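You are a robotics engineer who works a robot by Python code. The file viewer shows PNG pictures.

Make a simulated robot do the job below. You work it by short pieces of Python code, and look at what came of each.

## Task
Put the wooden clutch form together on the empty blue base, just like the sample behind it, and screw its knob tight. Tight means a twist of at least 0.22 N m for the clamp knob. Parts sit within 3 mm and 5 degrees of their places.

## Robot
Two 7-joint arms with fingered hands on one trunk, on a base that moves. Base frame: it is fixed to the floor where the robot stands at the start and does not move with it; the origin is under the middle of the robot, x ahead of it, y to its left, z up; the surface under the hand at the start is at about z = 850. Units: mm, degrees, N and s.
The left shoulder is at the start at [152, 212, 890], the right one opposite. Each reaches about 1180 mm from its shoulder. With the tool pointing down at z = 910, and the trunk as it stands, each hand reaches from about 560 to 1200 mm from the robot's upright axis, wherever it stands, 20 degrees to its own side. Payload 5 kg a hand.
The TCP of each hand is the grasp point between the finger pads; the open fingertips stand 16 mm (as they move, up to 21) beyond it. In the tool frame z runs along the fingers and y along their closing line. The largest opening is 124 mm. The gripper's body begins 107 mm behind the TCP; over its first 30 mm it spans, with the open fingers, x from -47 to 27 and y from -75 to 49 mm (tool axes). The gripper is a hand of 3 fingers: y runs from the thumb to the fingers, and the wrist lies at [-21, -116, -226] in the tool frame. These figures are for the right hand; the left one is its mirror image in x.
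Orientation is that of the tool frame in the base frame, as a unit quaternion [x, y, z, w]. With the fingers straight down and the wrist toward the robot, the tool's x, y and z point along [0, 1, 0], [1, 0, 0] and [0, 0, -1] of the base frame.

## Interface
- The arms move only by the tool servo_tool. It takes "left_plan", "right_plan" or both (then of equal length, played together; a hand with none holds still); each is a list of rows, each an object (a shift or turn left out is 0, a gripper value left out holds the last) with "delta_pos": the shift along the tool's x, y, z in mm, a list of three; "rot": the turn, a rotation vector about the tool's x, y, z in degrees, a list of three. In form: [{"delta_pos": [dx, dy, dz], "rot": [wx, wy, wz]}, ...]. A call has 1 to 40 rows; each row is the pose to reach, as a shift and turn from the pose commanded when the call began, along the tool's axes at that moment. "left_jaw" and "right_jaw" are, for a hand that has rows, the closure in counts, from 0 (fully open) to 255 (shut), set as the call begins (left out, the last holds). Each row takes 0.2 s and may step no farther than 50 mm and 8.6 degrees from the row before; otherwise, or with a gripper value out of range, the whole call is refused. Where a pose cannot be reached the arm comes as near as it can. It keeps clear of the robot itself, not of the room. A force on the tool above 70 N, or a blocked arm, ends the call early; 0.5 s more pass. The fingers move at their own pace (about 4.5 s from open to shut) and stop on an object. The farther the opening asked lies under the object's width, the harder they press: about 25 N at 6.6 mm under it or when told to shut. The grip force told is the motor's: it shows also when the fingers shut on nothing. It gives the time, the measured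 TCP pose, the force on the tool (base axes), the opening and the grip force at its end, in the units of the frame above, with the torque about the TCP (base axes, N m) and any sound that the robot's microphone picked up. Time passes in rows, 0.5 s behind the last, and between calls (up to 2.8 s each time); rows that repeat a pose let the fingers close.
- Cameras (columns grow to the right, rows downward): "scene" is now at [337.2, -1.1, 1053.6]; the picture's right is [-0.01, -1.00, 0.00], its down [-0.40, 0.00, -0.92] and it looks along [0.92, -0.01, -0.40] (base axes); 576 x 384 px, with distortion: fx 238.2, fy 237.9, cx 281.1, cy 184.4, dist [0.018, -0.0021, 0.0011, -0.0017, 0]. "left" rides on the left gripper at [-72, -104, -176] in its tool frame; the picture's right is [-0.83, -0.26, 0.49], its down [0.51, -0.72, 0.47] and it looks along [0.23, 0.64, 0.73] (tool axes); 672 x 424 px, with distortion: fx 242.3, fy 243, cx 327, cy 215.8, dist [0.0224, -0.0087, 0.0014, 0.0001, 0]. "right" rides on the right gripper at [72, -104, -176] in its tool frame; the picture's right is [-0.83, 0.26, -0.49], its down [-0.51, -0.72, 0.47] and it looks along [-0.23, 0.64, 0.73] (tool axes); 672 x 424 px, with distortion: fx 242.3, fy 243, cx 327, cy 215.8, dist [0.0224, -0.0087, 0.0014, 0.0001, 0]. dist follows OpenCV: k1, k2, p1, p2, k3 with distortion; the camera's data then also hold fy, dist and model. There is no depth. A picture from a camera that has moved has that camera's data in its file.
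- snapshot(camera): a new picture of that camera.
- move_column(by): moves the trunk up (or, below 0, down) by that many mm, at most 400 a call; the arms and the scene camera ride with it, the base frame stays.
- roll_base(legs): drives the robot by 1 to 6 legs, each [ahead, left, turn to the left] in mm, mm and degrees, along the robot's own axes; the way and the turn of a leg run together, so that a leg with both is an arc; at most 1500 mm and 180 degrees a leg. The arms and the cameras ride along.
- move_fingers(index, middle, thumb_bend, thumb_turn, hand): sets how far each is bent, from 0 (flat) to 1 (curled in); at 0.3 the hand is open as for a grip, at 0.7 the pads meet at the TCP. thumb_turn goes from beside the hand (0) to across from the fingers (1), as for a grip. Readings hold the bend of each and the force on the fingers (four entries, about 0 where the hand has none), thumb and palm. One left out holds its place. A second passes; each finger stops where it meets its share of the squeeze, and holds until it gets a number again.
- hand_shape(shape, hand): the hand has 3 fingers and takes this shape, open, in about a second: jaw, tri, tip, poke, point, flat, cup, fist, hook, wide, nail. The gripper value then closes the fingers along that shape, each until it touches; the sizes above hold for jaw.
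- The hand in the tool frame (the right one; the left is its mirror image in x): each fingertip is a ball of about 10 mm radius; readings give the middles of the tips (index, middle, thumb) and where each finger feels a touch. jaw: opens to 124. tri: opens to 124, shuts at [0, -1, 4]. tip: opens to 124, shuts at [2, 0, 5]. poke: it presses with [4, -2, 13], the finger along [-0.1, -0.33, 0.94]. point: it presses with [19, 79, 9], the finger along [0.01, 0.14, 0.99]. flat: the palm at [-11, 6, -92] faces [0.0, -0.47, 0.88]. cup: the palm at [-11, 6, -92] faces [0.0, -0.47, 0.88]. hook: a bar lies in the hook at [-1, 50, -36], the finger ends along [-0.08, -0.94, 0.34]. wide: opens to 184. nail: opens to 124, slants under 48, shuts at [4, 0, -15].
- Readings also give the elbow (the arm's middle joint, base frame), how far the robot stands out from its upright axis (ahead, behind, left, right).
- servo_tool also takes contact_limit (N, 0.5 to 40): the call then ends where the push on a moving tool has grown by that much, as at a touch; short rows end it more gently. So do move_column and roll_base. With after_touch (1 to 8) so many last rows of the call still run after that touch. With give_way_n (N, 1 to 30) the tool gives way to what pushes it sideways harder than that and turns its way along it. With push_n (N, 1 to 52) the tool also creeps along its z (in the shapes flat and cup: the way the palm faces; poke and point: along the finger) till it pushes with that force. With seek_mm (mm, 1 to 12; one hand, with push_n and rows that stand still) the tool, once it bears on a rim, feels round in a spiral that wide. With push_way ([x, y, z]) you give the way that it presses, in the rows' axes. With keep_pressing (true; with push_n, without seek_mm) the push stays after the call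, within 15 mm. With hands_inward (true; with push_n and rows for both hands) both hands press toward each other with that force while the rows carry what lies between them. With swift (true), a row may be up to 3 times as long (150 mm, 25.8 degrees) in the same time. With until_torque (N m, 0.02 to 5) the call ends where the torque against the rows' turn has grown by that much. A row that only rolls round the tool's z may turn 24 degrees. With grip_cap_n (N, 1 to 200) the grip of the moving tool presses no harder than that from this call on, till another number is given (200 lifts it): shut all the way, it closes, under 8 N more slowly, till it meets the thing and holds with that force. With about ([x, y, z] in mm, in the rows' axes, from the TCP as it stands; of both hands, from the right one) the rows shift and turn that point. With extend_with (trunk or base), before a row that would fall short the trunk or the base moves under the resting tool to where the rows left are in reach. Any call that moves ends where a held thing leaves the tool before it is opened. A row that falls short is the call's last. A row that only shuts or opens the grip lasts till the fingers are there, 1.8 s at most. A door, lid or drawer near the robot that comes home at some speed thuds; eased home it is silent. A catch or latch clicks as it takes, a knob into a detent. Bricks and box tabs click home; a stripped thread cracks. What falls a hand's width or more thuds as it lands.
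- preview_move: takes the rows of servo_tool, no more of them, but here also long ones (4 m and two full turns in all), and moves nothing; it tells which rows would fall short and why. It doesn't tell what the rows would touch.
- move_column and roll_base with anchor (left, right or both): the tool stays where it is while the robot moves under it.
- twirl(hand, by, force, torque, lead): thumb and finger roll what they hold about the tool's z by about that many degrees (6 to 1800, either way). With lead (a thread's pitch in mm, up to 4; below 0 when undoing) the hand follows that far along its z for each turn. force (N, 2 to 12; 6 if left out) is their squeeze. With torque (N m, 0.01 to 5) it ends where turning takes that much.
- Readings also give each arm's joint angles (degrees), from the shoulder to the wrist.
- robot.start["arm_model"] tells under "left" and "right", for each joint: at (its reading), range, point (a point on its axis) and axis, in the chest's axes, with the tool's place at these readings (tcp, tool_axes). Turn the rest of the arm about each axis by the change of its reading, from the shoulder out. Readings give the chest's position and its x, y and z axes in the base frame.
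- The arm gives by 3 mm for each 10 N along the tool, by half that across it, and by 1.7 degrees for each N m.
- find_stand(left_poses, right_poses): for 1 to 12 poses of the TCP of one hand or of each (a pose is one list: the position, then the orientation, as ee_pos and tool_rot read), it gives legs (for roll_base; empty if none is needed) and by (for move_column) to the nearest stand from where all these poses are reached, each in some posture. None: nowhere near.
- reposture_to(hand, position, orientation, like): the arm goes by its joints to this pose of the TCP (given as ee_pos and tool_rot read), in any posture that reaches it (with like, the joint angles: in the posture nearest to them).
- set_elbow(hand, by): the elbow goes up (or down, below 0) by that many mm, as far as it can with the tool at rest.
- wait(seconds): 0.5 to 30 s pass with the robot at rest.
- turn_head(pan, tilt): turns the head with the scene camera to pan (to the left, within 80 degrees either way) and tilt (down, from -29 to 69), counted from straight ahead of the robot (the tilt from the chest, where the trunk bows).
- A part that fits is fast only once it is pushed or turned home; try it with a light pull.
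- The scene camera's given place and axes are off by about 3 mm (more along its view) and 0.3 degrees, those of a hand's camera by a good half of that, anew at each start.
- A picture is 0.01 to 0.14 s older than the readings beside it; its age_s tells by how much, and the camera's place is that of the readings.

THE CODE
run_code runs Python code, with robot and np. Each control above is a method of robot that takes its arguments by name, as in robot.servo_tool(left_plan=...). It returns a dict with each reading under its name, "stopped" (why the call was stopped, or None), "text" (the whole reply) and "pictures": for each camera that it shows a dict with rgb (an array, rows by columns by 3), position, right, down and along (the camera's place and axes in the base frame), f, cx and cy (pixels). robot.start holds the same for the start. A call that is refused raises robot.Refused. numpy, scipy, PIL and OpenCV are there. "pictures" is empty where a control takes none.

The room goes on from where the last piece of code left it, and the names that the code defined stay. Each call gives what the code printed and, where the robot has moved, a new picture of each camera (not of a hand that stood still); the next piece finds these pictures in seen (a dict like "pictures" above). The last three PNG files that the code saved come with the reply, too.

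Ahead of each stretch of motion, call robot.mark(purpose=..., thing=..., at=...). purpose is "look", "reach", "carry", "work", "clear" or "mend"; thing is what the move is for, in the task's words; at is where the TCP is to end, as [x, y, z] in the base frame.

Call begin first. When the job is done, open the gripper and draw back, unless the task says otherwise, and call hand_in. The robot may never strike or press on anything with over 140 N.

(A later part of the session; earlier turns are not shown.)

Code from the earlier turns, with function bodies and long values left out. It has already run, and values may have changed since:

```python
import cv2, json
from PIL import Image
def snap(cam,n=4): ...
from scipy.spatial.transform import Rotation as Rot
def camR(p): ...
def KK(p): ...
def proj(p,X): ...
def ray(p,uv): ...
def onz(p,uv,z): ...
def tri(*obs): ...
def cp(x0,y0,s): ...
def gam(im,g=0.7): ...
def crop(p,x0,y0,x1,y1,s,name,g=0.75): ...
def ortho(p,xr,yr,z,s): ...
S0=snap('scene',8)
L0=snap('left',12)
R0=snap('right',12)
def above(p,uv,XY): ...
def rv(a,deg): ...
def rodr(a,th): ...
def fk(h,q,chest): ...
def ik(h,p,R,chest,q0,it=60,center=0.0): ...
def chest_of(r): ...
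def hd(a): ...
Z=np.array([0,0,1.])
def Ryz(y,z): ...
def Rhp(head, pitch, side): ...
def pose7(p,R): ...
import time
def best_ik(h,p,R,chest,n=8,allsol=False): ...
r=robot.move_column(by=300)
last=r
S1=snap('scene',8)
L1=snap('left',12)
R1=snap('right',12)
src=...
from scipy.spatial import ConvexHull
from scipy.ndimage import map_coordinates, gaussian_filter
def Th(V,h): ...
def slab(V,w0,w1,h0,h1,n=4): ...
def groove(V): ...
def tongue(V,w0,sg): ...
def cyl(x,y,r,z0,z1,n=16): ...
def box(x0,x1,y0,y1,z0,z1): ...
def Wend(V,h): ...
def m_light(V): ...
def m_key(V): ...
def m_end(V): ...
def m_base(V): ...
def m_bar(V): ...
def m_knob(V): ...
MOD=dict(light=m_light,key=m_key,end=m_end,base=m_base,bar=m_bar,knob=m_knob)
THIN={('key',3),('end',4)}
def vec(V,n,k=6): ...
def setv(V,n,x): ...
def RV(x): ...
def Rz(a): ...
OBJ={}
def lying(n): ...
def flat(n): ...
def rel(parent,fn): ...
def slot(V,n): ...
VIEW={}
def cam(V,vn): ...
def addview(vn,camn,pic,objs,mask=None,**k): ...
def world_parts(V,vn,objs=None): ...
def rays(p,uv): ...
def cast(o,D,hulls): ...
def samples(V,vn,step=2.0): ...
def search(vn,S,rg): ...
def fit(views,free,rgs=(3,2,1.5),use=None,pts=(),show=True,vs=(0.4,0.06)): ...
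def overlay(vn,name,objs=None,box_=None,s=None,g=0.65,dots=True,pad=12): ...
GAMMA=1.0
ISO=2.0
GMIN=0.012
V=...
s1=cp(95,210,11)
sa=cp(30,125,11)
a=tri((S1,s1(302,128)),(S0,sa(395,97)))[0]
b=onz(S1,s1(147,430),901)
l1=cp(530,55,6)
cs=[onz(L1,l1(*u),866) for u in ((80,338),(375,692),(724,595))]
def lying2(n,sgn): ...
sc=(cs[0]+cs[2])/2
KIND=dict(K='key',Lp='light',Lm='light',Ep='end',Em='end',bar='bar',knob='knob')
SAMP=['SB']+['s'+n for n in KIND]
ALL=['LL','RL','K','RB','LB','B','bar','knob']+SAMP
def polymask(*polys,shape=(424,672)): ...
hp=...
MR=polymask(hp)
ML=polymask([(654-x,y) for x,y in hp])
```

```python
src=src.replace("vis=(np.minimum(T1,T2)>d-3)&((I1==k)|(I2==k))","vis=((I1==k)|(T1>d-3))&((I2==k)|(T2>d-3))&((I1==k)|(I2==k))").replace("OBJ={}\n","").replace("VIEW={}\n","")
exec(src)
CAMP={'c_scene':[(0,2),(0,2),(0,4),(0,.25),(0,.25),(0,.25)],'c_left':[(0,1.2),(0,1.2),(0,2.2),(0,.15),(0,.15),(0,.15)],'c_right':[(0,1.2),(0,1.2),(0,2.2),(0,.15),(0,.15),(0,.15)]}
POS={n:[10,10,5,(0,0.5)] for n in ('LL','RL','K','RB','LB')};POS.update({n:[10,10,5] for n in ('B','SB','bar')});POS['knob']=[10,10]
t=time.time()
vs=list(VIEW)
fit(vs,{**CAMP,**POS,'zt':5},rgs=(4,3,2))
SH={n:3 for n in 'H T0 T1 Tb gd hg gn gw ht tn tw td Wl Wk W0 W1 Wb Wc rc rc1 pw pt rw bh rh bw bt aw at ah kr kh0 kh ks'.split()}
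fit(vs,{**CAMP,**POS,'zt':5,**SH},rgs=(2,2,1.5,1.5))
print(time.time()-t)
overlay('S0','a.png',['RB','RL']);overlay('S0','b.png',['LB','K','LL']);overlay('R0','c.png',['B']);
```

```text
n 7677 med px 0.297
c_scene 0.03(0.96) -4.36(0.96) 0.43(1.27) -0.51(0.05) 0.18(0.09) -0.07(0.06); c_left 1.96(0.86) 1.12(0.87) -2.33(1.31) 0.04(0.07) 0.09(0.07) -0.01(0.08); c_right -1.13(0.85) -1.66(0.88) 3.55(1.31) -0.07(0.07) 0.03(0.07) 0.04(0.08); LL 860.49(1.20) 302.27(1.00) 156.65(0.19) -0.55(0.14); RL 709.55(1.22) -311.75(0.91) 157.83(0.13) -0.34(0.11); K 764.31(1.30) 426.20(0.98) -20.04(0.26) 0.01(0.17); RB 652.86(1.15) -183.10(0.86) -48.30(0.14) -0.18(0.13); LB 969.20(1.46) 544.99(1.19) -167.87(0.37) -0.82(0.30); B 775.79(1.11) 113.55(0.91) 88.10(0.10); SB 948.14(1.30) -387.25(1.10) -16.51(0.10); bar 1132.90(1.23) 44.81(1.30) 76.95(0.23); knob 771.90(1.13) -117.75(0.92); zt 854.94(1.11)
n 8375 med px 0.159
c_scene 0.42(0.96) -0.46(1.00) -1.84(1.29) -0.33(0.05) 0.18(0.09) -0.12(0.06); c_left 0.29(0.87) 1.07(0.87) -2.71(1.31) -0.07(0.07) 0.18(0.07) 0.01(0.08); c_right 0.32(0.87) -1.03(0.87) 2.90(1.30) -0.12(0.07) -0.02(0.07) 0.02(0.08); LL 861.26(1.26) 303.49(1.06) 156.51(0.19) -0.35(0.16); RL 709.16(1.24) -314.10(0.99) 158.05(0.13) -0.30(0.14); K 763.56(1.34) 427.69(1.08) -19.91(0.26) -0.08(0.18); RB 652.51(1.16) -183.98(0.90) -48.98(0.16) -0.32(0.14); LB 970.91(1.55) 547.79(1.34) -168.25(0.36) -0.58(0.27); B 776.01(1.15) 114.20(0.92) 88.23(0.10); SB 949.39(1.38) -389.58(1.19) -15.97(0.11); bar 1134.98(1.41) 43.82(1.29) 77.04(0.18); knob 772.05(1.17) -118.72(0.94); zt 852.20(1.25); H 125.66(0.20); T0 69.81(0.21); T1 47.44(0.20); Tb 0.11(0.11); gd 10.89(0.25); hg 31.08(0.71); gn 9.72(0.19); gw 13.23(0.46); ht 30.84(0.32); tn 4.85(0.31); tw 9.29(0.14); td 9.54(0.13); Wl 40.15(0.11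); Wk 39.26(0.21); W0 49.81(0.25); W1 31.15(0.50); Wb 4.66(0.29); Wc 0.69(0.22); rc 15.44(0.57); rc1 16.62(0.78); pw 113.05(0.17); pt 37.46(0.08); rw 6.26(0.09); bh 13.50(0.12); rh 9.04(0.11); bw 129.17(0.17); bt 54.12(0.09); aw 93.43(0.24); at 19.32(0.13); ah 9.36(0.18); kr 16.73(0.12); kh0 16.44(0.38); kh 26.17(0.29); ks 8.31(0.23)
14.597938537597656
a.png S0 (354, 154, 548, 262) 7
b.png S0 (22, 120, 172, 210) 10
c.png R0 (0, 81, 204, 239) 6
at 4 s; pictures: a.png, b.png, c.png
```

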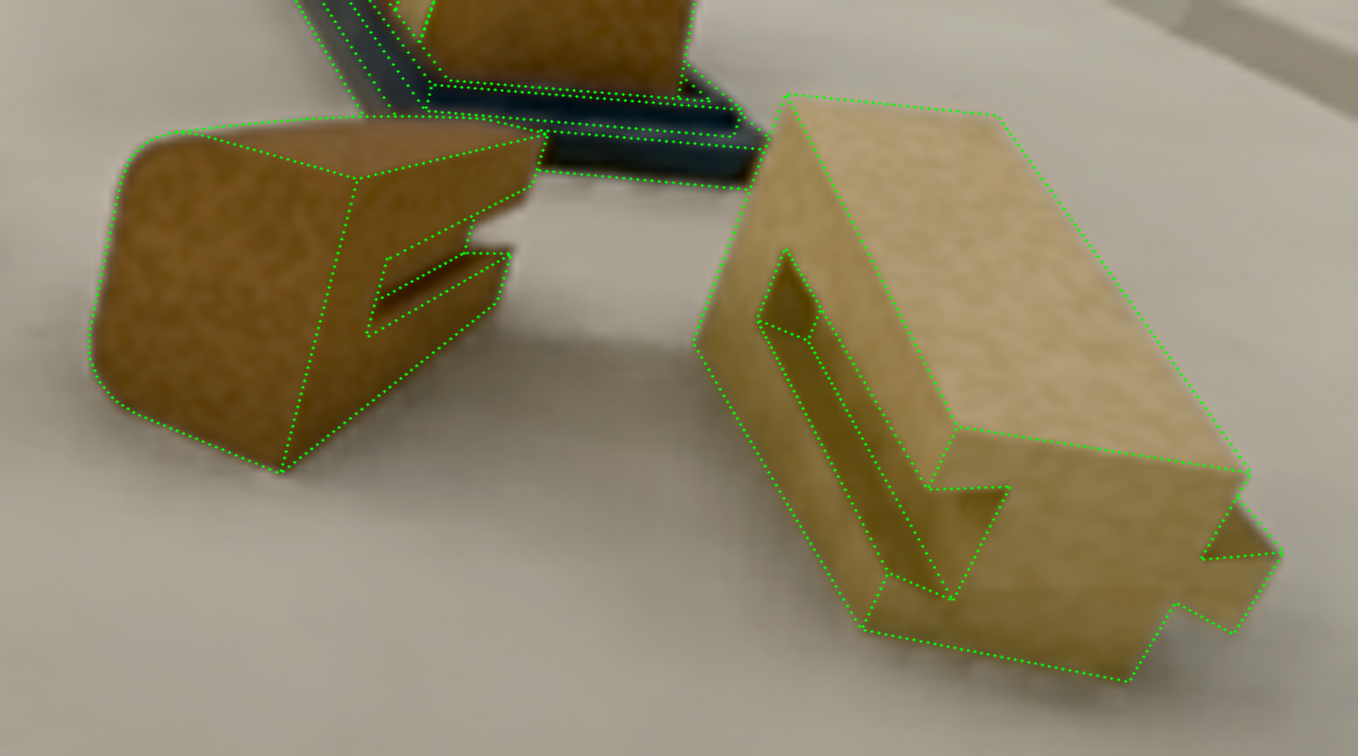

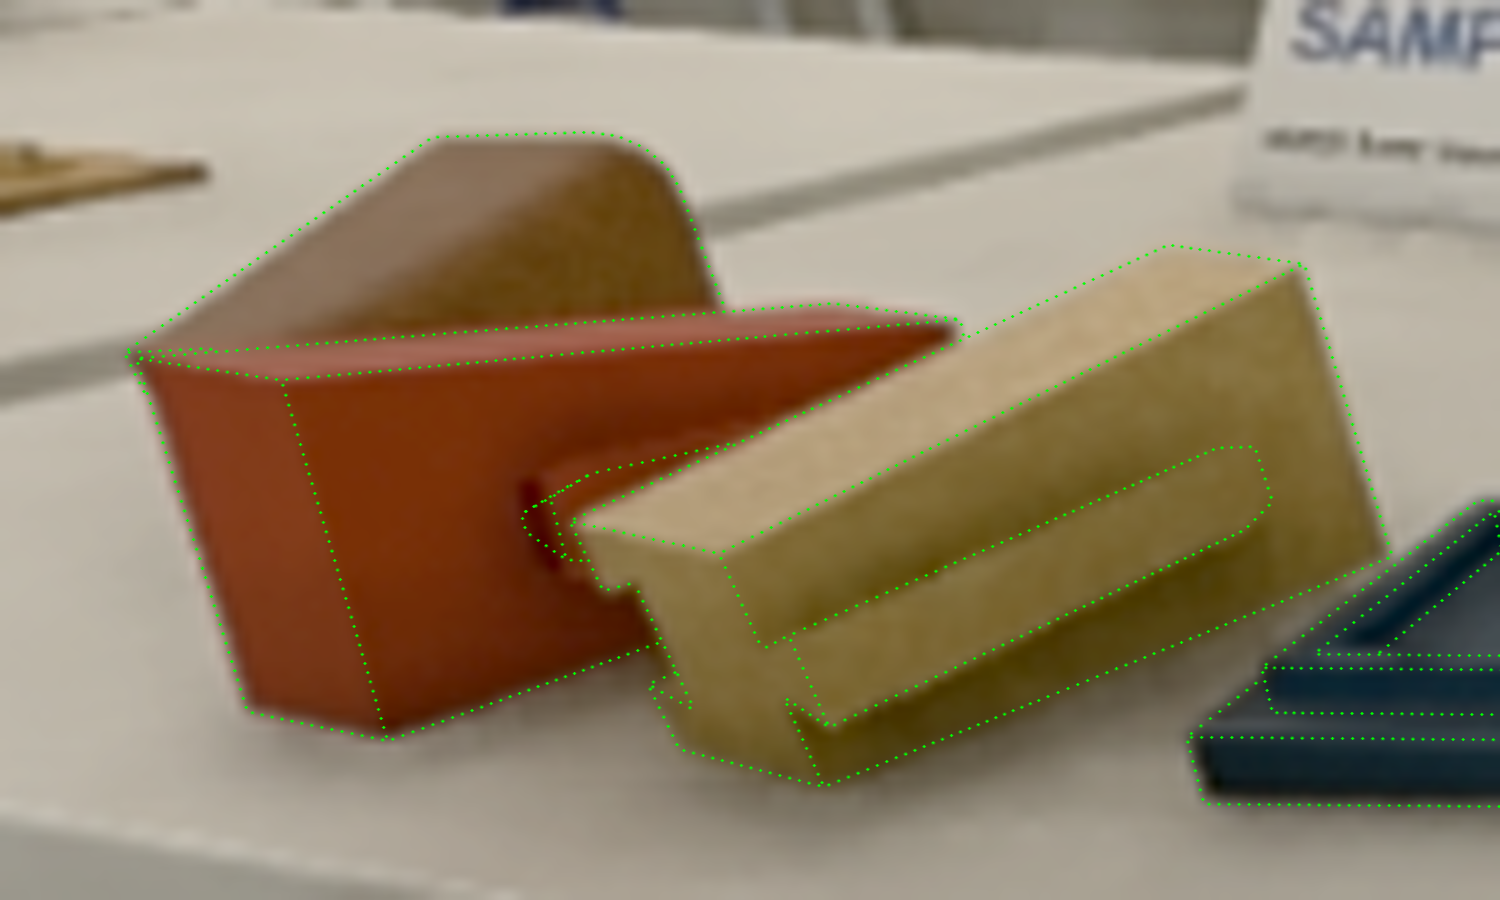

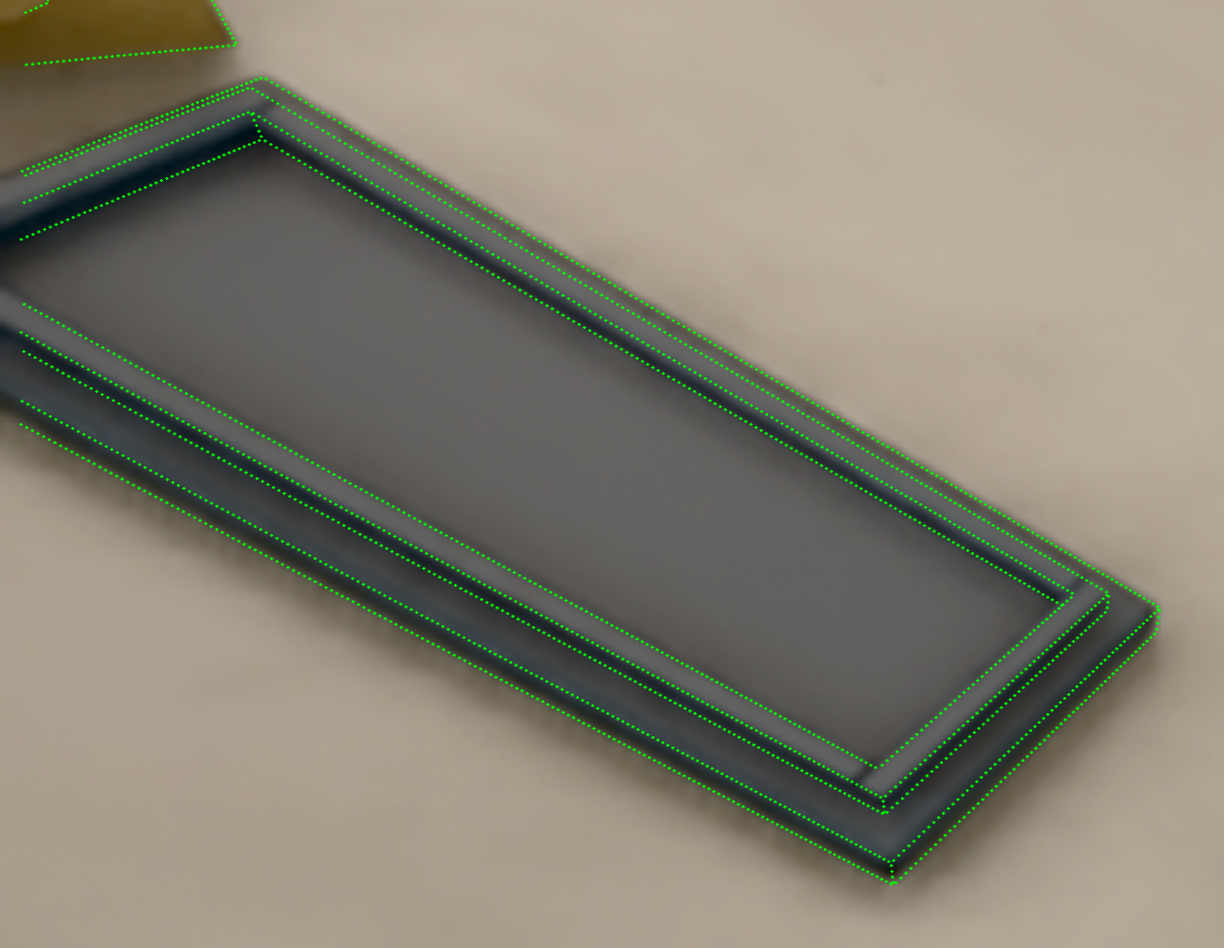

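```python
src=src.replace("def m_key(V):\n","def m_key(V):\n    V={**V,'tn':V['kn'],'tw':V['kw']}\n").replace("def m_end(V):\n","def m_end(V):\n    V={**V,'gn':V['en'],'gw':V['ew']}\n")
exec(src)
V.update(kn=8,kw=12,en=6.3,ew=10.5,tc=1.5)
SH.update(kw=2,en=2,wp=3)
V0=dict(V)
for GAMMA in (2.2,1.0):
    for v in VIEW.values(): v['im']=(v['pic']['rgb'].astype(np.float32)/255)**GAMMA*(1 if GAMMA==1 else 1.6)
    V.update(V0)
    fit(vs,{**CAMP,**POS,'zt':5,**SH},rgs=(2,1.5,1.5,1.2))
overlay('S0','a.png',['RB','RL']);overlay('S1','b.png',['LB','K','LL']);overlay('L1','c.png',SAMP);
```

```text
n 6793 med px 0.093
c_scene 0.18(0.97) -0.70(1.01) -0.93(1.29) -0.28(0.05) 0.18(0.09) -0.11(0.06); c_left 0.81(0.88) 0.85(0.88) -3.14(1.32) -0.03(0.07) 0.09(0.07) 0.01(0.08); c_right -0.14(0.87) -1.12(0.88) 2.83(1.31) -0.05(0.07) 0.03(0.07) 0.02(0.08); LL 861.86(1.27) 302.85(1.07) 156.19(0.19) -0.08(0.14); RL 709.83(1.25) -313.58(1.00) 158.16(0.13) -0.17(0.15); K 764.85(1.36) 428.31(1.12) -19.80(0.30) -0.14(0.15); RB 652.87(1.18) -183.54(0.92) -48.95(0.18) -0.21(0.13); LB 972.26(1.59) 547.67(1.39) -168.70(0.41) -0.15(0.22); B 776.49(1.16) 114.26(0.93) 88.27(0.10); SB 949.08(1.39) -388.70(1.21) -16.12(0.11); bar 1135.62(1.43) 44.18(1.30) 77.03(0.19); knob 772.64(1.18) -118.52(0.94); zt 852.45(1.27); H 125.43(0.21); T0 70.11(0.25); T1 47.85(0.19); Tb 0.21(0.13); gd 10.89(0.31); hg 30.21(0.76); gn 10.10(0.20); gw 13.87(0.61); ht 31.03(0.43); tn 5.41(0.47); tw 8.93(0.20); td 10.05(0.14); Wl 39.59(0.11); Wk 39.75(0.22); W0 50.28(0.31); W1 32.21(0.53); Wb 4.64(0.33); Wc 0.50(0.26); rc 15.75(0.68); rc1 16.33(0.83); pw 113.02(0.22); pt 37.87(0.13); rw 5.78(0.14); bh 14.76(0.20); rh 9.04(0.18); bw 129.69(0.19); bt 54.62(0.10); aw 94.07(0.25); at 19.98(0.15); ah 10.24(0.21); kr 17.58(0.14); kh0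 16.35(0.54); kh 26.63(0.31); ks 9.20(0.27); kw 13.26(0.47); en 5.58(0.53); wp 20.00(3.00)
n 8167 med px 0.149
c_scene 0.61(0.96) -0.38(1.00) -1.70(1.29) -0.31(0.05) 0.18(0.09) -0.13(0.06); c_left 0.46(0.87) 0.99(0.87) -2.53(1.31) -0.06(0.07) 0.19(0.07) -0.01(0.08); c_right 0.08(0.87) -1.14(0.87) 2.81(1.31) -0.12(0.07) 0.04(0.07) -0.01(0.08); LL 861.31(1.26) 303.02(1.07) 156.45(0.19) -0.34(0.17); RL 709.28(1.24) -314.39(0.99) 158.06(0.13) -0.24(0.15); K 763.66(1.35) 427.33(1.09) -19.83(0.26) -0.08(0.15); RB 652.62(1.17) -184.33(0.91) -48.95(0.16) -0.28(0.14); LB 970.90(1.56) 547.28(1.35) -168.28(0.39) -0.57(0.28); B 776.08(1.15) 113.90(0.92) 88.25(0.10); SB 949.73(1.39) -389.96(1.19) -15.96(0.11); bar 1135.21(1.41) 43.45(1.29) 77.09(0.18); knob 772.25(1.18) -119.04(0.94); zt 852.23(1.26); H 125.57(0.21); T0 69.72(0.22); T1 47.40(0.20); Tb 0.12(0.12); gd 10.82(0.24); hg 31.03(0.77); gn 9.83(0.19); gw 13.68(0.48); ht 30.71(0.29); tn 4.94(0.22); tw 9.09(0.14); td 9.52(0.12); Wl 40.21(0.11); Wk 39.09(0.22); W0 49.83(0.26); W1 31.45(0.50); Wb 4.65(0.29); Wc 0.60(0.22); rc 15.38(0.59); rc1 17.10(0.81); pw 113.17(0.17); pt 37.48(0.09); rw 6.21(0.09); bh 13.67(0.13); rh 8.90(0.12); bw 129.25(0.18); bt 54.06(0.09); aw 93.43(0.25); at 19.34(0.13); ah 9.23(0.19); kr 16.74(0.13); kh0 16.43(0.39); kh 26.12(0.31); ks 8.32(0.23); kw 13.48(0.39); en 5.73(0.39); wp 20.00(3.00)
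a.png S0 (354, 155, 548, 262) 7
b.png S1 (95, 208, 206, 300) 10
c.png L1 (529, 51, 662, 184) 7
at 4 s; pictures: a.png, b.png, c.png
```

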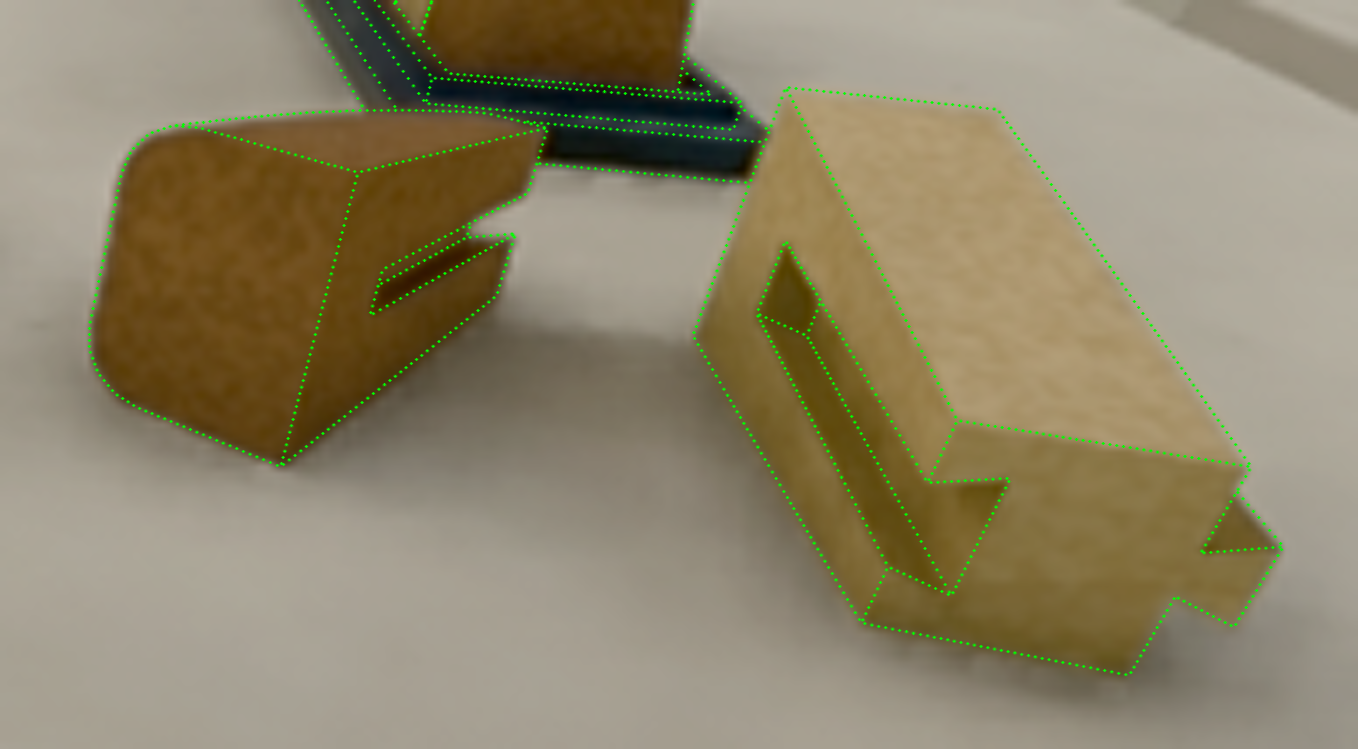

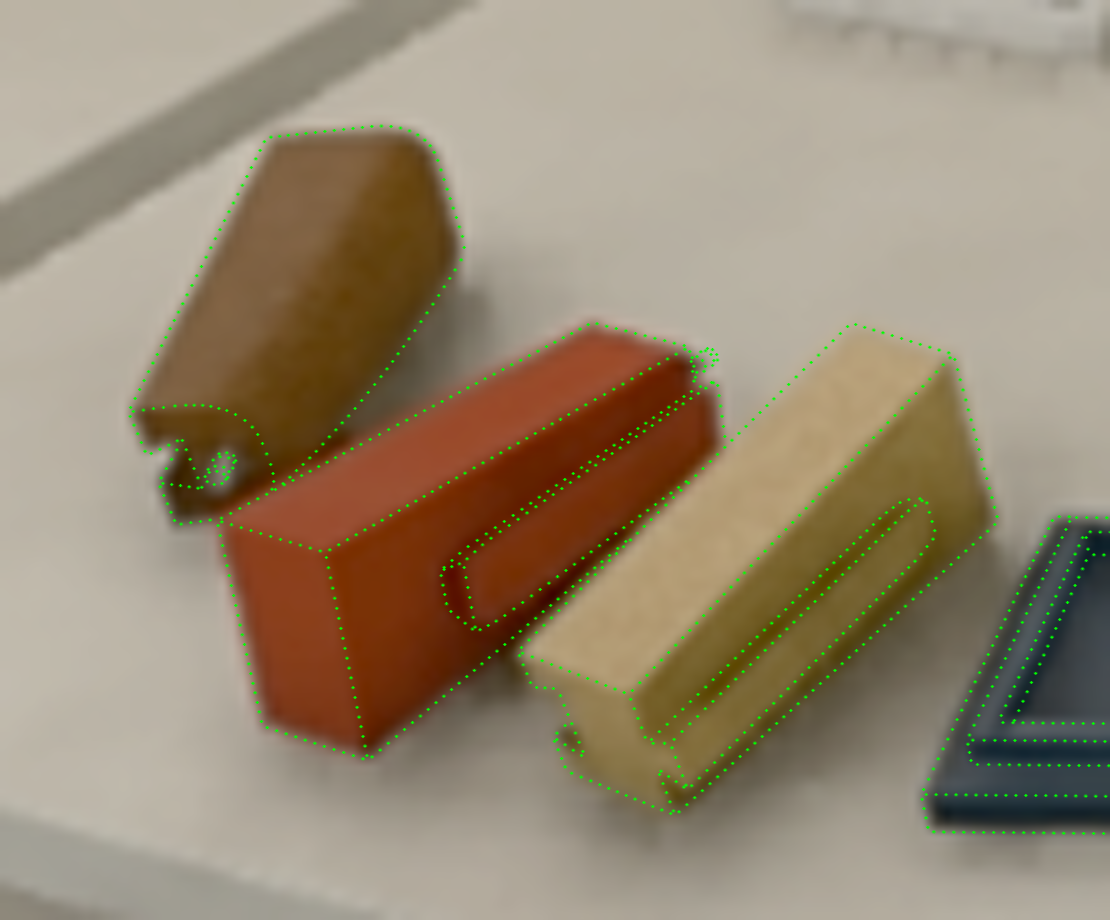

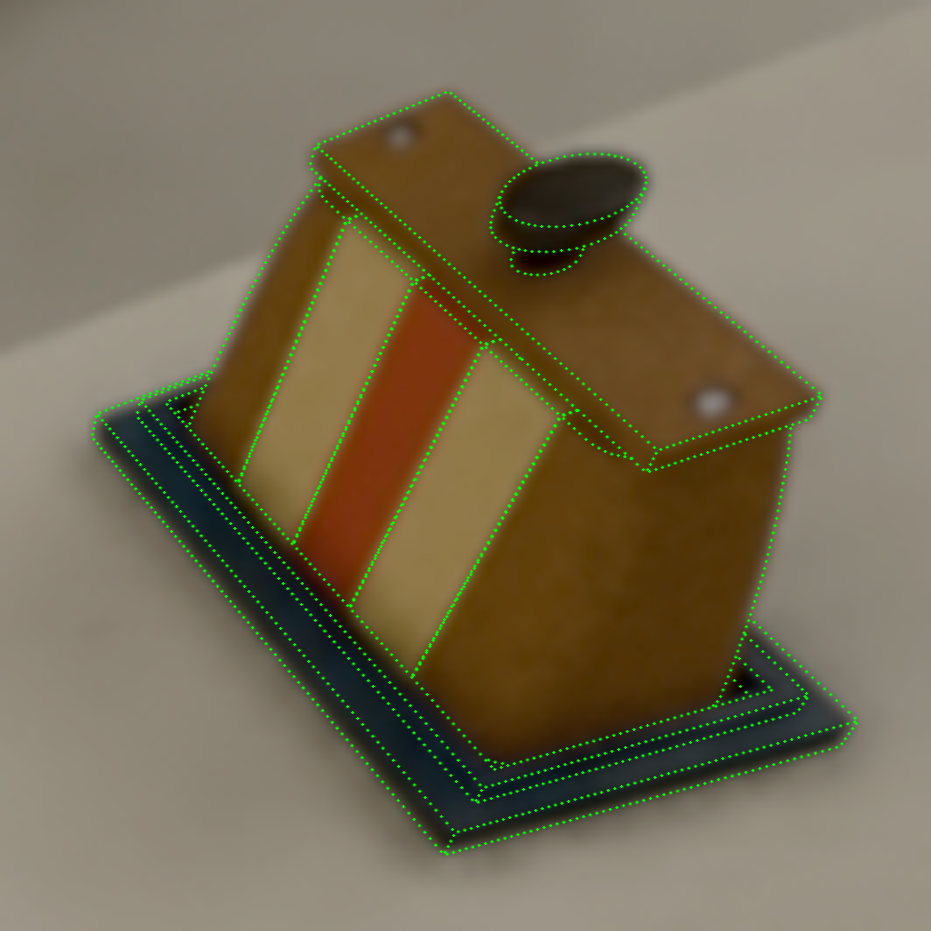

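```python
GAMMA=2.2
src=src.replace("g=(pic['rgb'].astype(np.float32)/255)**GAMMA","g=(pic['rgb'].astype(np.float32)/255)**GAMMA*1.6");exec(src)
for v in VIEW.values(): v['im']=(v['pic']['rgb'].astype(np.float32)/255)**GAMMA*1.6
GMIN=0.008
V.update(Tb=0);SH.pop('Tb');SH.pop('wp')
for n in ('LL','RL','K','RB','LB'): V[n+'.3']=0;POS[n]=[10,10,5]
fit(vs,{**CAMP,**POS,'zt':5,**SH},rgs=(2,1.5,1.2))
def tcp(h,r=None):
    r=r or last;return np.array(r[h+'_ee_pos'],float),Rot.from_quat(r[h+'_tool_rot']).as_matrix()
for h,ps in (('left',(L0,L1)),('right',(R0,R1))):
    for rr,p in zip((robot.start,last),ps):
        a,R=tcp(h,rr);print(h,R.T@(p['position']-a),Rot.from_matrix(R.T@camR(p).T).as_rotvec(degrees=True))
def gpose(w,t,h,alpha,sy,roll=0):
    """tool pose in the piece frame; (w,t,h): point midway between thumb tip and the finger line at tool x=0"""
    a=np.radians(alpha);Q=RV([0,roll,0])
    R=Q@Ryz([sy,0,0],[0,-np.cos(a),-np.sin(a)])
    return np.array([w,t,h])-R[:,2]*8,R
def mul(A,B): return A[0]+A[1]@B[0],A[1]@B[1]
def inv(A): return -A[1].T@A[0],A[1].T
def opose(n): return OBJ[n][1](V)
def shift(A,d): return A[0]+np.array(d,float),A[1]
def back(A,d): return A[0]-A[1][:,2]*d,A[1]
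def dest(n): return mul(opose('B'),slot(V,n))
def rows_for(h,poses,start=None):
    p0,R0=start or tcp(h)
    return [dict(delta_pos=list(map(float,R0.T@(p-p0))),rot=list(map(float,Rot.from_matrix(R0.T@R).as_rotvec(degrees=True)))) for p,R in poses]
from scipy.spatial.transform import Slerp
def path(wps,v=40,w=7.5,n=None,blend=2.0):
    """smooth rows through the waypoints"""
    P=np.array([a[0] for a in wps]);Rr=Rot.from_matrix([a[1] for a in wps])
    d=np.maximum(np.linalg.norm(np.diff(P,axis=0),axis=1)/v,np.degrees((Rr[:-1].inv()*Rr[1:]).magnitude())/w)+1e-6
    s=np.r_[0,np.cumsum(d)];sl=Slerp(s,Rr);N=int(np.ceil(s[-1]+blend));N=max(N,n or 0);k=s[-1]/max(N-blend,1e-6)
    out=[]
    for i in range(1,N+1):
        u=np.clip((i-np.linspace(0,blend,9))*k,0,s[-1])
        out.append((np.array([np.interp(u,s,P[:,j]).mean() for j in range(3)]),sl(u).mean().as_matrix()))
    return out
def sim(h,wps,q=None,ch=None):
    q=np.array(last[h+'_joint angles'] if q is None else q,float);ch=ch or chest_of(last)
    for i in range(1,len(wps)):
        e=0;m=99;ez=1e9
        for p,R in path(wps[i-1:i+1],blend=0.01):
            q,err,mg,pts=ik(h,p,R,ch,q,16,0.15);e=max(e,err);m=min(m,mg);ez=min(ez,pts[3][2])
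        print(i,'err %.1f margin %.0f'%(e,m),q.round(),'elbow',pts[3].round(),'wrist',pts[5].round())
    return q
G={}
G['RB']=gpose(23,1,82,35,1,-5)
G['LB']=gpose(22,1,92,55,1,-6)
G['RL']=gpose(25,-3,104,60,-1)
G['LL']=gpose(25,3.3,104,70,-1)
for n,h,d in (('RB','right','Ep'),('LB','left','Em'),('RL','right','Lm'),('LL','left','Lp')):
    g=mul(opose(n),G[n]);e=mul(dest(d),G[n]);print(n,g[0],g[1].T,e[0],e[1].T,sep='\n')
    wps=[tcp(h),shift(back(g,70),[0,0,30]),g,shift(g,[0,0,120]),shift(e,[0,0,150]),e]
    sim(h,wps)
    print(robot.preview_move(**{h+'_plan':rows_for(h,wps[1:])})['text'])
```

```text
n 7491 med px 0.093
c_scene 0.29(0.97) -0.75(1.01) -1.02(1.29) -0.30(0.05) 0.18(0.09) -0.11(0.06); c_left 0.77(0.88) 0.87(0.88) -3.01(1.32) -0.05(0.07) 0.11(0.07) 0.01(0.08); c_right -0.09(0.87) -1.11(0.88) 2.85(1.31) -0.07(0.07) 0.02(0.07) 0.01(0.08); LL 861.75(1.27) 302.81(1.06) 156.19(0.18); RL 709.64(1.25) -313.66(1.00) 158.19(0.13); K 764.69(1.35) 428.19(1.10) -19.78(0.28); RB 652.63(1.17) -183.66(0.92) -48.96(0.18); LB 972.04(1.58) 547.53(1.36) -168.73(0.40); B 776.37(1.16) 114.19(0.93) 88.26(0.10); SB 949.10(1.39) -388.87(1.20) -16.11(0.11); bar 1135.56(1.43) 44.09(1.30) 77.04(0.19); knob 772.57(1.18) -118.64(0.94); zt 852.13(1.26); H 125.38(0.21); T0 70.12(0.17); T1 48.15(0.15); gd 10.90(0.32); hg 30.29(0.75); gn 10.10(0.20); gw 13.96(0.60); ht 31.01(0.44); tn 5.41(0.46); tw 8.92(0.20); td 10.07(0.14); Wl 39.60(0.11); Wk 39.71(0.21); W0 50.29(0.30); W1 32.38(0.52); Wb 4.66(0.33); Wc 0.49(0.25); rc 15.62(0.67); rc1 16.48(0.80); pw 113.06(0.22); pt 37.80(0.13); rw 5.84(0.14); bh 14.89(0.18); rh 9.02(0.17); bw 129.70(0.19); bt 54.60(0.10); aw 94.09(0.25); at 19.99(0.15); ah 10.22(0.21); kr 17.59(0.14); kh0 16.40(0.54); kh 26.67(0.31); ks 9.18(0.26); kw 13.35(0.48);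 en 5.58(0.54)
left [ -72.25 -103.35 -175.95] [ -31.87  -49.01 -144.13]
left [ -72.3  -103.8  -175.91] [ -31.76  -48.69 -144.18]
right [  70.35 -103.95 -176.45] [-31.65  48.84 144.19]
right [  73.7  -104.7  -176.51] [-31.6   48.58 144.2 ]
RB
[ 726.74 -234.36  887.02]
[[-0.45  0.62  0.64]
 [ 0.81  0.59 -0.01]
 [-0.38  0.52 -0.77]]
[771.33 197.04 953.59]
[[-0.57  0.09 -0.82]
 [ 0.03  1.    0.09]
 [ 0.82  0.03 -0.57]]
1 err 15.9 margin 0 [  77.   48.  -28.   85.  -78.   82. -172.] elbow [ 345. -554.  989.] wrist [ 756. -468. 1131.]
2 err 17.1 margin 0 [  65.   42.  -20.   90.  -87.   81. -172.] elbow [ 316. -522.  917.] wrist [ 730. -432. 1047.]
3 err 12.7 margin 0 [  75.   46.  -23.   93.  -81.   85. -172.] elbow [ 346. -544.  975.] wrist [ 729. -432. 1167.]
4 err 12.5 margin 0 [ 143.   20. -110.  110. -147.   38. -155.] elbow [ 511. -343. 1363.] wrist [ 595.   74. 1240.]
5 err 3.2 margin 0 [ 125.   20. -109.  108. -164.   42. -153.] elbow [ 541. -344. 1224.] wrist [ 595.   74. 1090.]
right hand would fall short: row 1, 2, 3, 4, 5 (row 1: joint 7 at its end (1 is at the shoulder); short by 40.0 mm and 5.0 degrees; another posture of the arm reaches the last pose; with extend_with the robot looks for a place from which the rows are in reach)
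right fingertips at the last pose, as now bent (base frame): [[770.0, 271.0, 952.0], [786.0, 270.0, 972.0], [770.0, 128.0, 948.0]]
LB
[879.48 507.35 884.02]
[[ 0.5   0.04  0.87]
 [ 0.09 -1.   -0.01]
 [ 0.86  0.08 -0.5 ]]
[779.49  32.69 965.54]
[[ 0.82 -0.08 -0.57]
 [-0.03 -0.99  0.1 ]
 [-0.58 -0.07 -0.81]]
1 err 0.0 margin 9 [  75.   77.  -51.   95.  125.  -28. -121.] elbow [ 190.  673. 1120.] wrist [ 625.  599. 1081.]
2 err 0.0 margin 43 [  65.   62.  -33.   82.  112.  -38. -122.] elbow [ 243.  626. 1017.] wrist [ 685.  604. 1016.]
3 err 0.0 margin 54 [  68.   61.  -22.   86.  100.  -49. -109.] elbow [ 257.  624. 1025.] wrist [ 685.  604. 1136.]
4 err 0.0 margin 10 [ 114.   20.  -63.   53.  126. -105.  -36.] elbow [ 541.  343. 1165.] wrist [ 930.  161. 1275.]
5 err 0.0 margin 12 [ 105.   20.  -65.   54.  121. -100.  -44.] elbow [ 529.  345. 1089.] wrist [ 930.  161. 1125.]
every row is in reach
left fingertips at the last pose, as now bent (base frame): [[768.0, -37.0, 977.0], [787.0, -39.0, 962.0], [780.0, 104.0, 958.0]]
RL
[ 597.68 -295.78  878.37]
[[-0.39  0.16 -0.91]
 [ 0.37  0.93  0.  ]
 [ 0.84 -0.34 -0.42]]
[776.    69.03 977.95]
[[-0.87  0.03  0.5 ]
 [ 0.03  1.    0.  ]
 [-0.5   0.02 -0.87]]
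1 err 189.5 margin 0 [  89.   90.  -91.  144. -164.   52. -160.] elbow [ 110. -690. 1179.] wrist [ 356. -355. 1026.]
2 err 161.5 margin 0 [  57.   83.  -59.  144. -164.   44. -166.] elbow [ 136. -683. 1128.] wrist [ 362. -320. 1010.]
3 err 104.3 margin 0 [  37.   88.  -22.  144. -164.   43. -172.] elbow [ 118. -689. 1168.] wrist [ 395. -349. 1106.]
4 err 61.0 margin 0 [ 108.    4.  -37.   54.  -86.  111. -172.] elbow [ 554. -226. 1119.] wrist [ 910.  -47. 1312.]
5 err 76.0 margin 0 [  99.    7.  -43.   55.  -88.  104. -172.] elbow [ 535. -242. 1045.] wrist [ 914.  -45. 1161.]
right hand would fall short: row 1, 2, 3, 4, 5 (row 1: joint 4 at its end (1 is at the shoulder); short by 226.0 mm and 41.0 degrees; another posture of the arm reaches the last pose; with extend_with the robot looks for a place from which the rows are in reach)
right fingertips at the last pose, as now bent (base frame): [[767.0, 143.0, 981.0], [788.0, 143.0, 967.0], [772.0, 0.0, 978.0]]
LL
[749.54 325.01 883.34]
[[-0.24  0.1  -0.97]
 [ 0.4   0.91  0.  ]
 [ 0.88 -0.39 -0.26]]
[771.7  159.51 978.54]
[[ 0.94 -0.03  0.34]
 [-0.03 -1.    0.  ]
 [ 0.34 -0.01 -0.94]]
1 err 3.4 margin 0 [ 44.  73. -42. 132. -21. -66. 172.] elbow [ 146.  662. 1046.] wrist [437. 337. 969.]
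2 err 0.0 margin 11 [ 29.  35. -10. 122. -19. -51. 134.] elbow [109. 484. 803.] wrist [498. 309. 921.]
3 err 0.0 margin 14 [ 37.  23.   2. 130.  -5. -62. 107.] elbow [165. 401. 764.] wrist [ 498.  309. 1041.]
4 err 0.0 margin 14 [109.  47. -55.  98.  99. -78. -49.] elbow [ 425.  542. 1147.] wrist [ 718.  277. 1348.]
5 err 0.0 margin 40 [ 97.  50. -59. 101.  93. -67. -54.] elbow [ 394.  557. 1085.] wrist [ 718.  277. 1198.]
every row is in reach
left fingertips at the last pose, as now bent (base frame): [[762.0, 89.0, 973.0], [786.0, 88.0, 981.0], [774.0, 232.0, 978.0]]
at 4 s; pictures: scene
```

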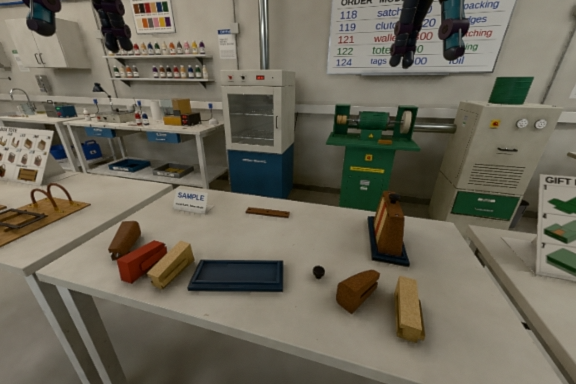

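```python
ch=chest_of(last)
def trial(h,n,g,d,ch=ch,up=110,label=''):
    a=mul(opose(n),g);e=mul(dest(d),g);sols=best_ik(h,a[0],a[1],ch,14,True);seen_=[]
    for mg,q,el,wr in sols:
        key=(q[5]>0,q[4]>0,q[6]>0)
        if key in seen_: continue
        seen_.append(key);q0=q.copy();E=0;M=99;ez=1e9
        for p,R in path([a,shift(a,[0,0,100]),shift(e,[0,0,up+40]),e]):
            q,err,m,pts=ik(h,p,R,ch,q,16,0.15);E=max(E,err);M=min(M,m)
        print(label,h,n,d,'err %.0f margin %.0f'%(E,M),q0.round(),el.round(),'->',q.round(),pts[3].round())
    if not sols: print(label,h,n,d,'no pick')
for al in (35,50):
    trial('right','RB',gpose(23,1,82,al,1,-5),'Ep',label='%d +'%al)
    trial('right','RB',gpose(23,1,82,al,-1,-5),'Ep',label='%d -'%al)
for al in (45,60):
    trial('right','RL',gpose(25,-3,104,al,-1),'Lm',label='%d -'%al)
    trial('right','RL',gpose(25,-3,104,al,-1),'Lp',label='%d -'%al)
for d in ('Lp','Lm'):
    trial('left','RL',gpose(25,3,104,70,-1),d);trial('left','LL',gpose(25,3,104,70,-1),d)
    trial('right','LL',gpose(25,3,104,60,-1),d)
for al in (0,20,35,50):
    for h in ('left','right'):
        for sy in (1,-1): trial(h,'K',gpose(0,0,104,al,sy),'K',label='%d %d'%(al,sy))
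```

```text
35 + right RB Ep err 0 margin 32 [ 80.  56. -50.  90. 112. -64.  -5.] [ 317. -592. 1025.] -> [ 94.  21. -73. 108.  22. -53. -14.] [ 496. -348. 1000.]
35 + right RB Ep err 1 margin 0 [ 131.   57. -125.   90.  -23.   42.  148.] [ 362. -599. 1231.] -> [111.  23. -93. 108.  20. -47.   8.] [ 530. -363. 1121.]
35 + right RB Ep err 690 margin 0 [ 130.  -18.  123.   90.  -71. -104.  -93.] [ 541.  -90. 1256.] -> [ 151.  -23.  147.  144.   17. -101. -172.] [ 482.  -43. 1399.]
35 - right RB Ep err 879 margin 0 [129. -20. 127.  61.  41. 112. -82.] [ 538.  -73. 1243.] -> [170. -23. 147. 130.  12.  55.  42.] [ 393.  -43. 1519.]
50 + right RB Ep err 0 margin 38 [ 73.  51. -41.  82. 120. -71.  -7.] [ 320. -566.  980.] -> [ 98.  20. -71. 103.  44. -55. -18.] [ 512. -343. 1031.]
50 + right RB Ep err 0 margin 1 [ 121.   57. -116.   82.  -13.   53.  146.] [ 370. -594. 1183.] -> [ 144.   13. -126.  103.   27.  -23.   46.] [ 524. -289. 1364.]
50 - right RB Ep no pick
45 - right RL Lm err 0 margin 1 [  21.   62.   -5.  140. -146.   48.  148.] [  81. -634.  970.] -> [ 119.    9. -100.   42.  -29.   93.  137.] [ 558. -254. 1177.]
45 - right RL Lm err 0 margin 1 [ 21.  46.   4. 140.  40. -59. -50.] [  62. -555.  862.] -> [ 107.    8.  -64.   42.  119. -102.  -34.] [ 550. -243. 1099.]
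45 - right RL Lm err 0 margin 1 [ 57.  83. -50. 140.  17. -37.   0.] [ 138. -684. 1133.] -> [ 107.    8.  -64.   42.  119. -102.  -34.] [ 550. -243. 1099.]
45 - right RL Lp err 692 margin 0 [  20.   52.    1.  140. -141.   54.  136.] [  66. -589.  901.] -> [  67.  -23.  -38.   86.  -57. -115.  118.] [362.  -4. 868.]
45 - right RL Lp err 77 margin 0 [ 24.  27.  11. 140.  42. -72. -66.] [  68. -436.  773.] -> [  67.  -23.  -38.   86.  -57. -115.  118.] [363.  -4. 869.]
45 - right RL Lp err 515 margin 0 [ -11.  132.   -3.  140.  149.   45. -103.] [ 318. -568. 1413.] -> [-66. 147. 107. 110. 164. 115. -40.] [ 499. -443. 1161.]
45 - right RL Lp err 77 margin 0 [ 74.  84. -68. 140.  14. -36.   4.] [ 145. -685. 1148.] -> [  67.  -23.  -38.   86.  -57. -115.  118.] [363.  -4. 869.]
60 - right RL Lm err 187 margin 0 [-27. 109.  15. 141. -32. -51.  45.] [ 240. -660. 1258.] -> [-56. 147.  78.  64. -35.  75. 136.] [ 501. -443. 1216.]
60 - right RL Lm err 24 margin 0 [ 16.  21.  11. 141.  36. -56. -81.] [   2. -388.  758.] -> [107.  15. -66.  58. 114. -92. -34.] [ 543. -300. 1101.]
60 - right RL Lm err 27 margin 0 [ 21.  74. -20. 141.  -6. -38.  -3.] [  91. -668. 1049.] -> [107.  15. -66.  58. 114. -92. -34.] [ 543. -300. 1101.]
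60 - right RL Lp err 362 margin 0 [-33. 104.  24. 141. -29. -48.  38.] [ 213. -672. 1226.] -> [ -60.  147.   87.   97.   63. -115.  172.] [ 502. -442. 1193.]
60 - right RL Lp err 735 margin 0 [  15.   25.   10.  141. -145.   54.  104.] [  -0. -420.  772.] -> [ -64.  -23.  -91.  132. -107.  -44.   70.] [-344.    9. 1226.]
60 - right RL Lp err 164 margin 0 [ 16.  17.  13. 141.  37. -59. -84.] [   6. -360.  747.] -> [  71.  -23.  -29.   81.  -58. -115.  106.] [388.  -8. 890.]
 left RL Lp err 0 margin 4 [ 43. -14. -65.  99. -71. -91. 144.] [194.  62. 755.] -> [ 99.  50. -60. 101.  94. -66. -54.] [ 394.  560. 1092.]
 left RL Lp err 65 margin 0 [ 40. -16. -63.  99. 107.  88. -37.] [174.  52. 754.] -> [103.  52. -67. 101.  97. -63. -54.] [ 393.  567. 1117.]
 left LL Lp err 0 margin 16 [ 32.  44. -17. 122. -21. -54. 145.] [125. 536. 845.] -> [ 98.  50. -59. 101.  94. -67. -54.] [ 394.  558. 1088.]
 left LL Lp err 15 margin 0 [ 48.  61. -43. 122. 157.  62. -12.] [184. 618. 964.] -> [100.  51. -63. 101.  95. -65. -54.] [ 394.  562. 1100.]
 left LL Lp err 115 margin 0 [ 104.   67. -110.  122.  -21.  -72. -166.] [ 285.  640. 1124.] -> [  95.   45.  -52.   97.  -90.   73. -172.] [ 415.  529. 1063.]
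 right LL Lp err 173 margin 0 [ 99.  -4. -92.  90.  -2. -78.  13.] [ 522. -145. 1020.] -> [  70.  -23.  -29.   82.  -59. -115.  106.] [384.  -8. 885.]
 right LL Lp err 173 margin 0 [ 86.  -5. -80.  90. -11. -77.  -1.] [ 478. -138.  937.] -> [  70.  -23.  -29.   82.  -59. -115.  106.] [384.  -8. 885.]
 right LL Lp err 0 margin 6 [ 130.  -15. -125.   90. -156.   71. -131.] [ 533.  -63. 1257.] -> [ 138.   -7. -116.   81.  -96.  102.    4.] [ 534. -118. 1325.]
 left RL Lm err 239 margin 0 [ 43. -14. -65.  99. -71. -91. 144.] [194.  62. 755.] -> [  86.  -23.   17.   72.  -91. -115.   48.] [468.  35. 976.]
 left RL Lm err 239 margin 0 [ 39. -16. -63.  99. 106.  87. -37.] [166.  49. 754.] -> [  86.  -23.   17.   72.   89.  115. -132.] [468.  35. 976.]
 left LL Lm err 223 margin 0 [ 29.   3.  11. 122.  -4. -44.  87.] [109. 246. 719.] -> [  86.  -23.   17.   72.  -91. -115.   48.] [468.  35. 976.]
 left LL Lm err 224 margin 0 [ 46.  60. -40. 122. 157.  62. -14.] [178. 613. 952.] -> [  86.  -23.   17.   72.   89.  115. -132.] [468.  35. 976.]
 left LL Lm err 113 margin 0 [ 102.   67. -108.  122.  -21.  -72. -167.] [ 282.  641. 1120.] -> [ 131.   14. -106.   71.   97. -115. -172.] [ 547.  298. 1271.]
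 right LL Lm err 0 margin 18 [ 96.  -4. -90.  90.  -4. -78.   9.] [ 513. -145. 1000.] -> [107.  14. -66.  56. 113. -92. -35.] [ 544. -294. 1103.]
 right LL Lm err 0 margin 18 [ 86.  -5. -80.  90. -11. -77.  -1.] [ 477. -138.  936.] -> [107.  14. -66.  56. 113. -92. -35.] [ 544. -294. 1103.]
 right LL Lm err 78 margin 0 [ 130.  -15. -125.   90. -156.   71. -131.] [ 533.  -63. 1257.] -> [  99.    6.  -43.   52.  -88.  103. -172.] [ 537. -237. 1051.]
 right LL Lm err 464 margin 0 [ 53. -22. -46.  90. 144.  60. 140.] [270.  -9. 805.] -> [141. -23. 147.  57.  77.  98.  88.] [ 510.  -43. 1330.]
0 1 left K K err 1 margin 0 [ 127.   42. -112.   80. -116.   90.  -70.] [ 457.  507. 1229.] -> [ 139.    7. -147.  114. -144.  113.   65.] [ 543.  248. 1321.]
0 1 left K K err 0 margin 2 [116.  44. -94.  80.  54. -98. 105.] [ 450.  517. 1169.] -> [ 41.  -1. -26. 114. -70. -69. 143.] [199. 188. 733.]
0 1 left K K err 0 margin 9 [ 77.  -7.  18.  80. -53. -99.  37.] [453. 165. 898.] -> [ 41.  -1. -26. 114. -70. -68. 143.] [198. 185. 732.]
0 -1 left K K err 0 margin 12 [ 119.   31. -109.   30.  -41.   99.   69.] [ 506.  433. 1178.] -> [  41.   24.  -13.  122. -130.   36.   74.] [198. 399. 771.]
0 -1 left K K err 0 margin 7 [ 111.   32.  -76.   30.  112. -105. -107.] [ 502.  434. 1136.] -> [ 57.  49. -41. 122.  10. -18. -46.] [252. 559. 913.]
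0 1 right K K no pick
0 -1 right K K no pick
20 1 left K K err 0 margin 6 [ 125.   31. -115.   63. -109.  101.  -88.] [ 508.  429. 1220.] -> [ 140.   18. -135.  118. -140.  106.   42.] [ 526.  333. 1329.]
20 1 left K K err 0 margin 5 [  86.   -9.   23.   63.  -70. -102.   31.] [492. 151. 957.] -> [ 46.  -5. -24. 118. -57. -84. 118.] [242. 159. 748.]
20 1 left K K err 59 margin 0 [ 121.   32. -105.   63.   63. -105.   90.] [ 504.  438. 1192.] -> [ 48.  -1. -27. 118. -55. -88. 121.] [257. 190. 751.]
20 1 left K K err 0 margin 5 [  85.   -5.   16.   63.  117.  105. -147.] [489. 176. 947.] -> [ 46.  -5. -24. 118. 122.  83. -63.] [239. 152. 748.]
20 -1 left K K no pick
20 1 right K K no pick
20 -1 right K K no pick
35 1 left K K err 0 margin 3 [  93.   -9.   30.   45.  -85. -103.   30.] [ 519.  152. 1010.] -> [ 52.  -9. -21. 117. -54. -95. 102.] [282. 122. 771.]
35 1 left K K err 0 margin 1 [  92.   -6.   19.   45.  106.  107. -149.] [516. 177. 998.] -> [ 51. -12. -19. 117. 125.  93. -79.] [275. 105. 772.]
35 1 left K K err 0 margin 4 [ 122.   21. -119.   45. -107.  108. -103.] [ 539.  353. 1195.] -> [ 139.   24. -126.  117. -132.  102.   24.] [ 514.  376. 1322.]
35 1 left K K err 48 margin 0 [ 119.   22. -109.   45.   64. -111.   75.] [ 536.  362. 1175.] -> [  92.   31.  -72.  117.    4. -115.  160.] [ 464.  426. 1003.]
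35 -1 left K K no pick
35 1 right K K no pick
35 -1 right K K no pick
50 1 left K K no pick
50 -1 left K K no pick
50 1 right K K no pick
50 -1 right K K no pick
at 4 s; pictures: none, as the robot has not moved
```

```python
G['RB']=gpose(23,1.5,84,40,1,-5)
g=mul(opose('RB'),G['RB'])
q0=np.array(last['right_joint angles'])
for pre in (shift(back(g,90),[0,0,60]),shift(back(g,90),[0,0,130])):
    q,err,m,pts=ik('right',pre[0],pre[1],ch,[90,56,-60,90,100,-64,-5],40,0.15);print(pre[0],q,err)
    for s in np.linspace(0,1,9):
        p,R,pts,_=fk('right',q0+(q-q0)*s,ch);a=tcp('right')[0];d=pre[0]-a;u=np.clip((p-a)@d/(d@d),0,1)
        print(p.round(),R[:,2],round(np.linalg.norm(p-a-u*d)))
```

```text
[ 766.22 -287.47 1010.53] [ 88.03  53.36 -43.56  79.73 116.37 -78.14  -3.04] 2.941600576992368e-13
[ 658. -222. 1416.] [-0. -0. -1.] 1
[ 640. -101. 1417.] [-0.29  0.57 -0.77] 124
[ 627.  -51. 1510.] [-0.52  0.85 -0.06] 198
[ 696. -108. 1614.] [-0.29  0.64  0.71] 232
[ 843. -229. 1613.] [0.35 0.13 0.93] 269
[ 976. -333. 1463.] [ 0.9  -0.23  0.38] 335
[1005. -362. 1239.] [ 0.87 -0.14 -0.47] 305
[ 914. -325. 1064.] [ 0.29  0.25 -0.92] 162
[ 766. -287. 1011.] [-0.42  0.57 -0.71] 0
[ 766.22 -287.47 1080.53] [ 93.97  53.57 -43.98  79.85 117.36 -81.23   1.43] 2.7638031992642386e-13
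[ 658. -222. 1416.] [-0. -0. -1.] 1
[ 638.  -99. 1426.] [-0.28  0.58 -0.77] 126
[ 620.  -51. 1527.] [-0.51  0.86 -0.05] 209
[ 685. -110. 1640.] [-0.29  0.63  0.72] 252
[ 828. -233. 1648.] [0.35 0.11 0.93] 287
[ 962. -335. 1510.] [ 0.9  -0.23  0.38] 336
[ 996. -360. 1297.] [ 0.88 -0.13 -0.47] 300
[ 911. -322. 1131.] [ 0.3   0.28 -0.91] 157
[ 766. -287. 1081.] [-0.42  0.57 -0.71] 0
at 4 s; pictures: none, as the robot has not moved
```

```python
def show(r,hs=('left','right')):
    global last;last=r
    print('t',r['time'],'stopped:',r['stopped'])
    known=set(robot.start.keys())
    for h in hs: print(h,r[h+'_ee_pos'],'F',r[h+'_wrist_force'],'T',r[h+'_wrist_torque'],'w',r[h+'_grip_width'],'gf',r[h+'_gripper_force'],'ff',r[h+'_finger forces'],'\n   tips',r[h+'_fingertips'],'q',r[h+'_joint angles'],'el',r[h+'_elbow'])
    for l in r['text'].split('\n'):
        if l.split(':')[0] not in known: print('  >>',l)
pre=shift(back(g,90),[0,0,110])
q,err,m,pts=ik('right',pre[0],pre[1],ch,[90,56,-60,90,100,-64,-5],40,0.15)
robot.mark(purpose='reach',thing='brown end piece of the clutch form',at=list(map(float,g[0])))
try:
    r=robot.reposture_to(hand='right',position=pose7(*pre)[:3],orientation=pose7(*pre)[3:],like=list(map(float,q)));show(r)
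except robot.Refused as e: print('refused',e)
```

```text
t 11.9 stopped: None
left [635.3, 258.3, 1436.8] F [-0.5, 0.7, -0.5] T [-0.02, -0.01, 0.01] w 123.5 gf 0.1 ff [0.0, 0.0, 0.1, 0.0, 0.1, 0.0] 
   tips [[-8.5, 70.7, 4.5], [16.9, 71.4, 5.1], [-0.5, -72.0, 1.9]] q [140.6, 48.2, -53.5, 100.4, 82.7, -115.3, 47.1] el [389.9, 548.2, 1335.9]
right [766.0, -287.0, 1059.9] F [0.3, 0.1, 0.6] T [-0.02, 0.0, -0.02] w 123.6 gf 0.0 ff [0.0, 0.0, 0.0, 0.0, 0.0, 0.0] 
   tips [[9.7, 71.2, 4.5], [-16.2, 72.1, 6.0], [-0.2, -72.7, 1.9]] q [91.6, 53.2, -42.9, 79.9, 116.5, -80.5, 0.3] el [361.1, -579.8, 1073.3]
at 12 s; pictures: scene, right
```

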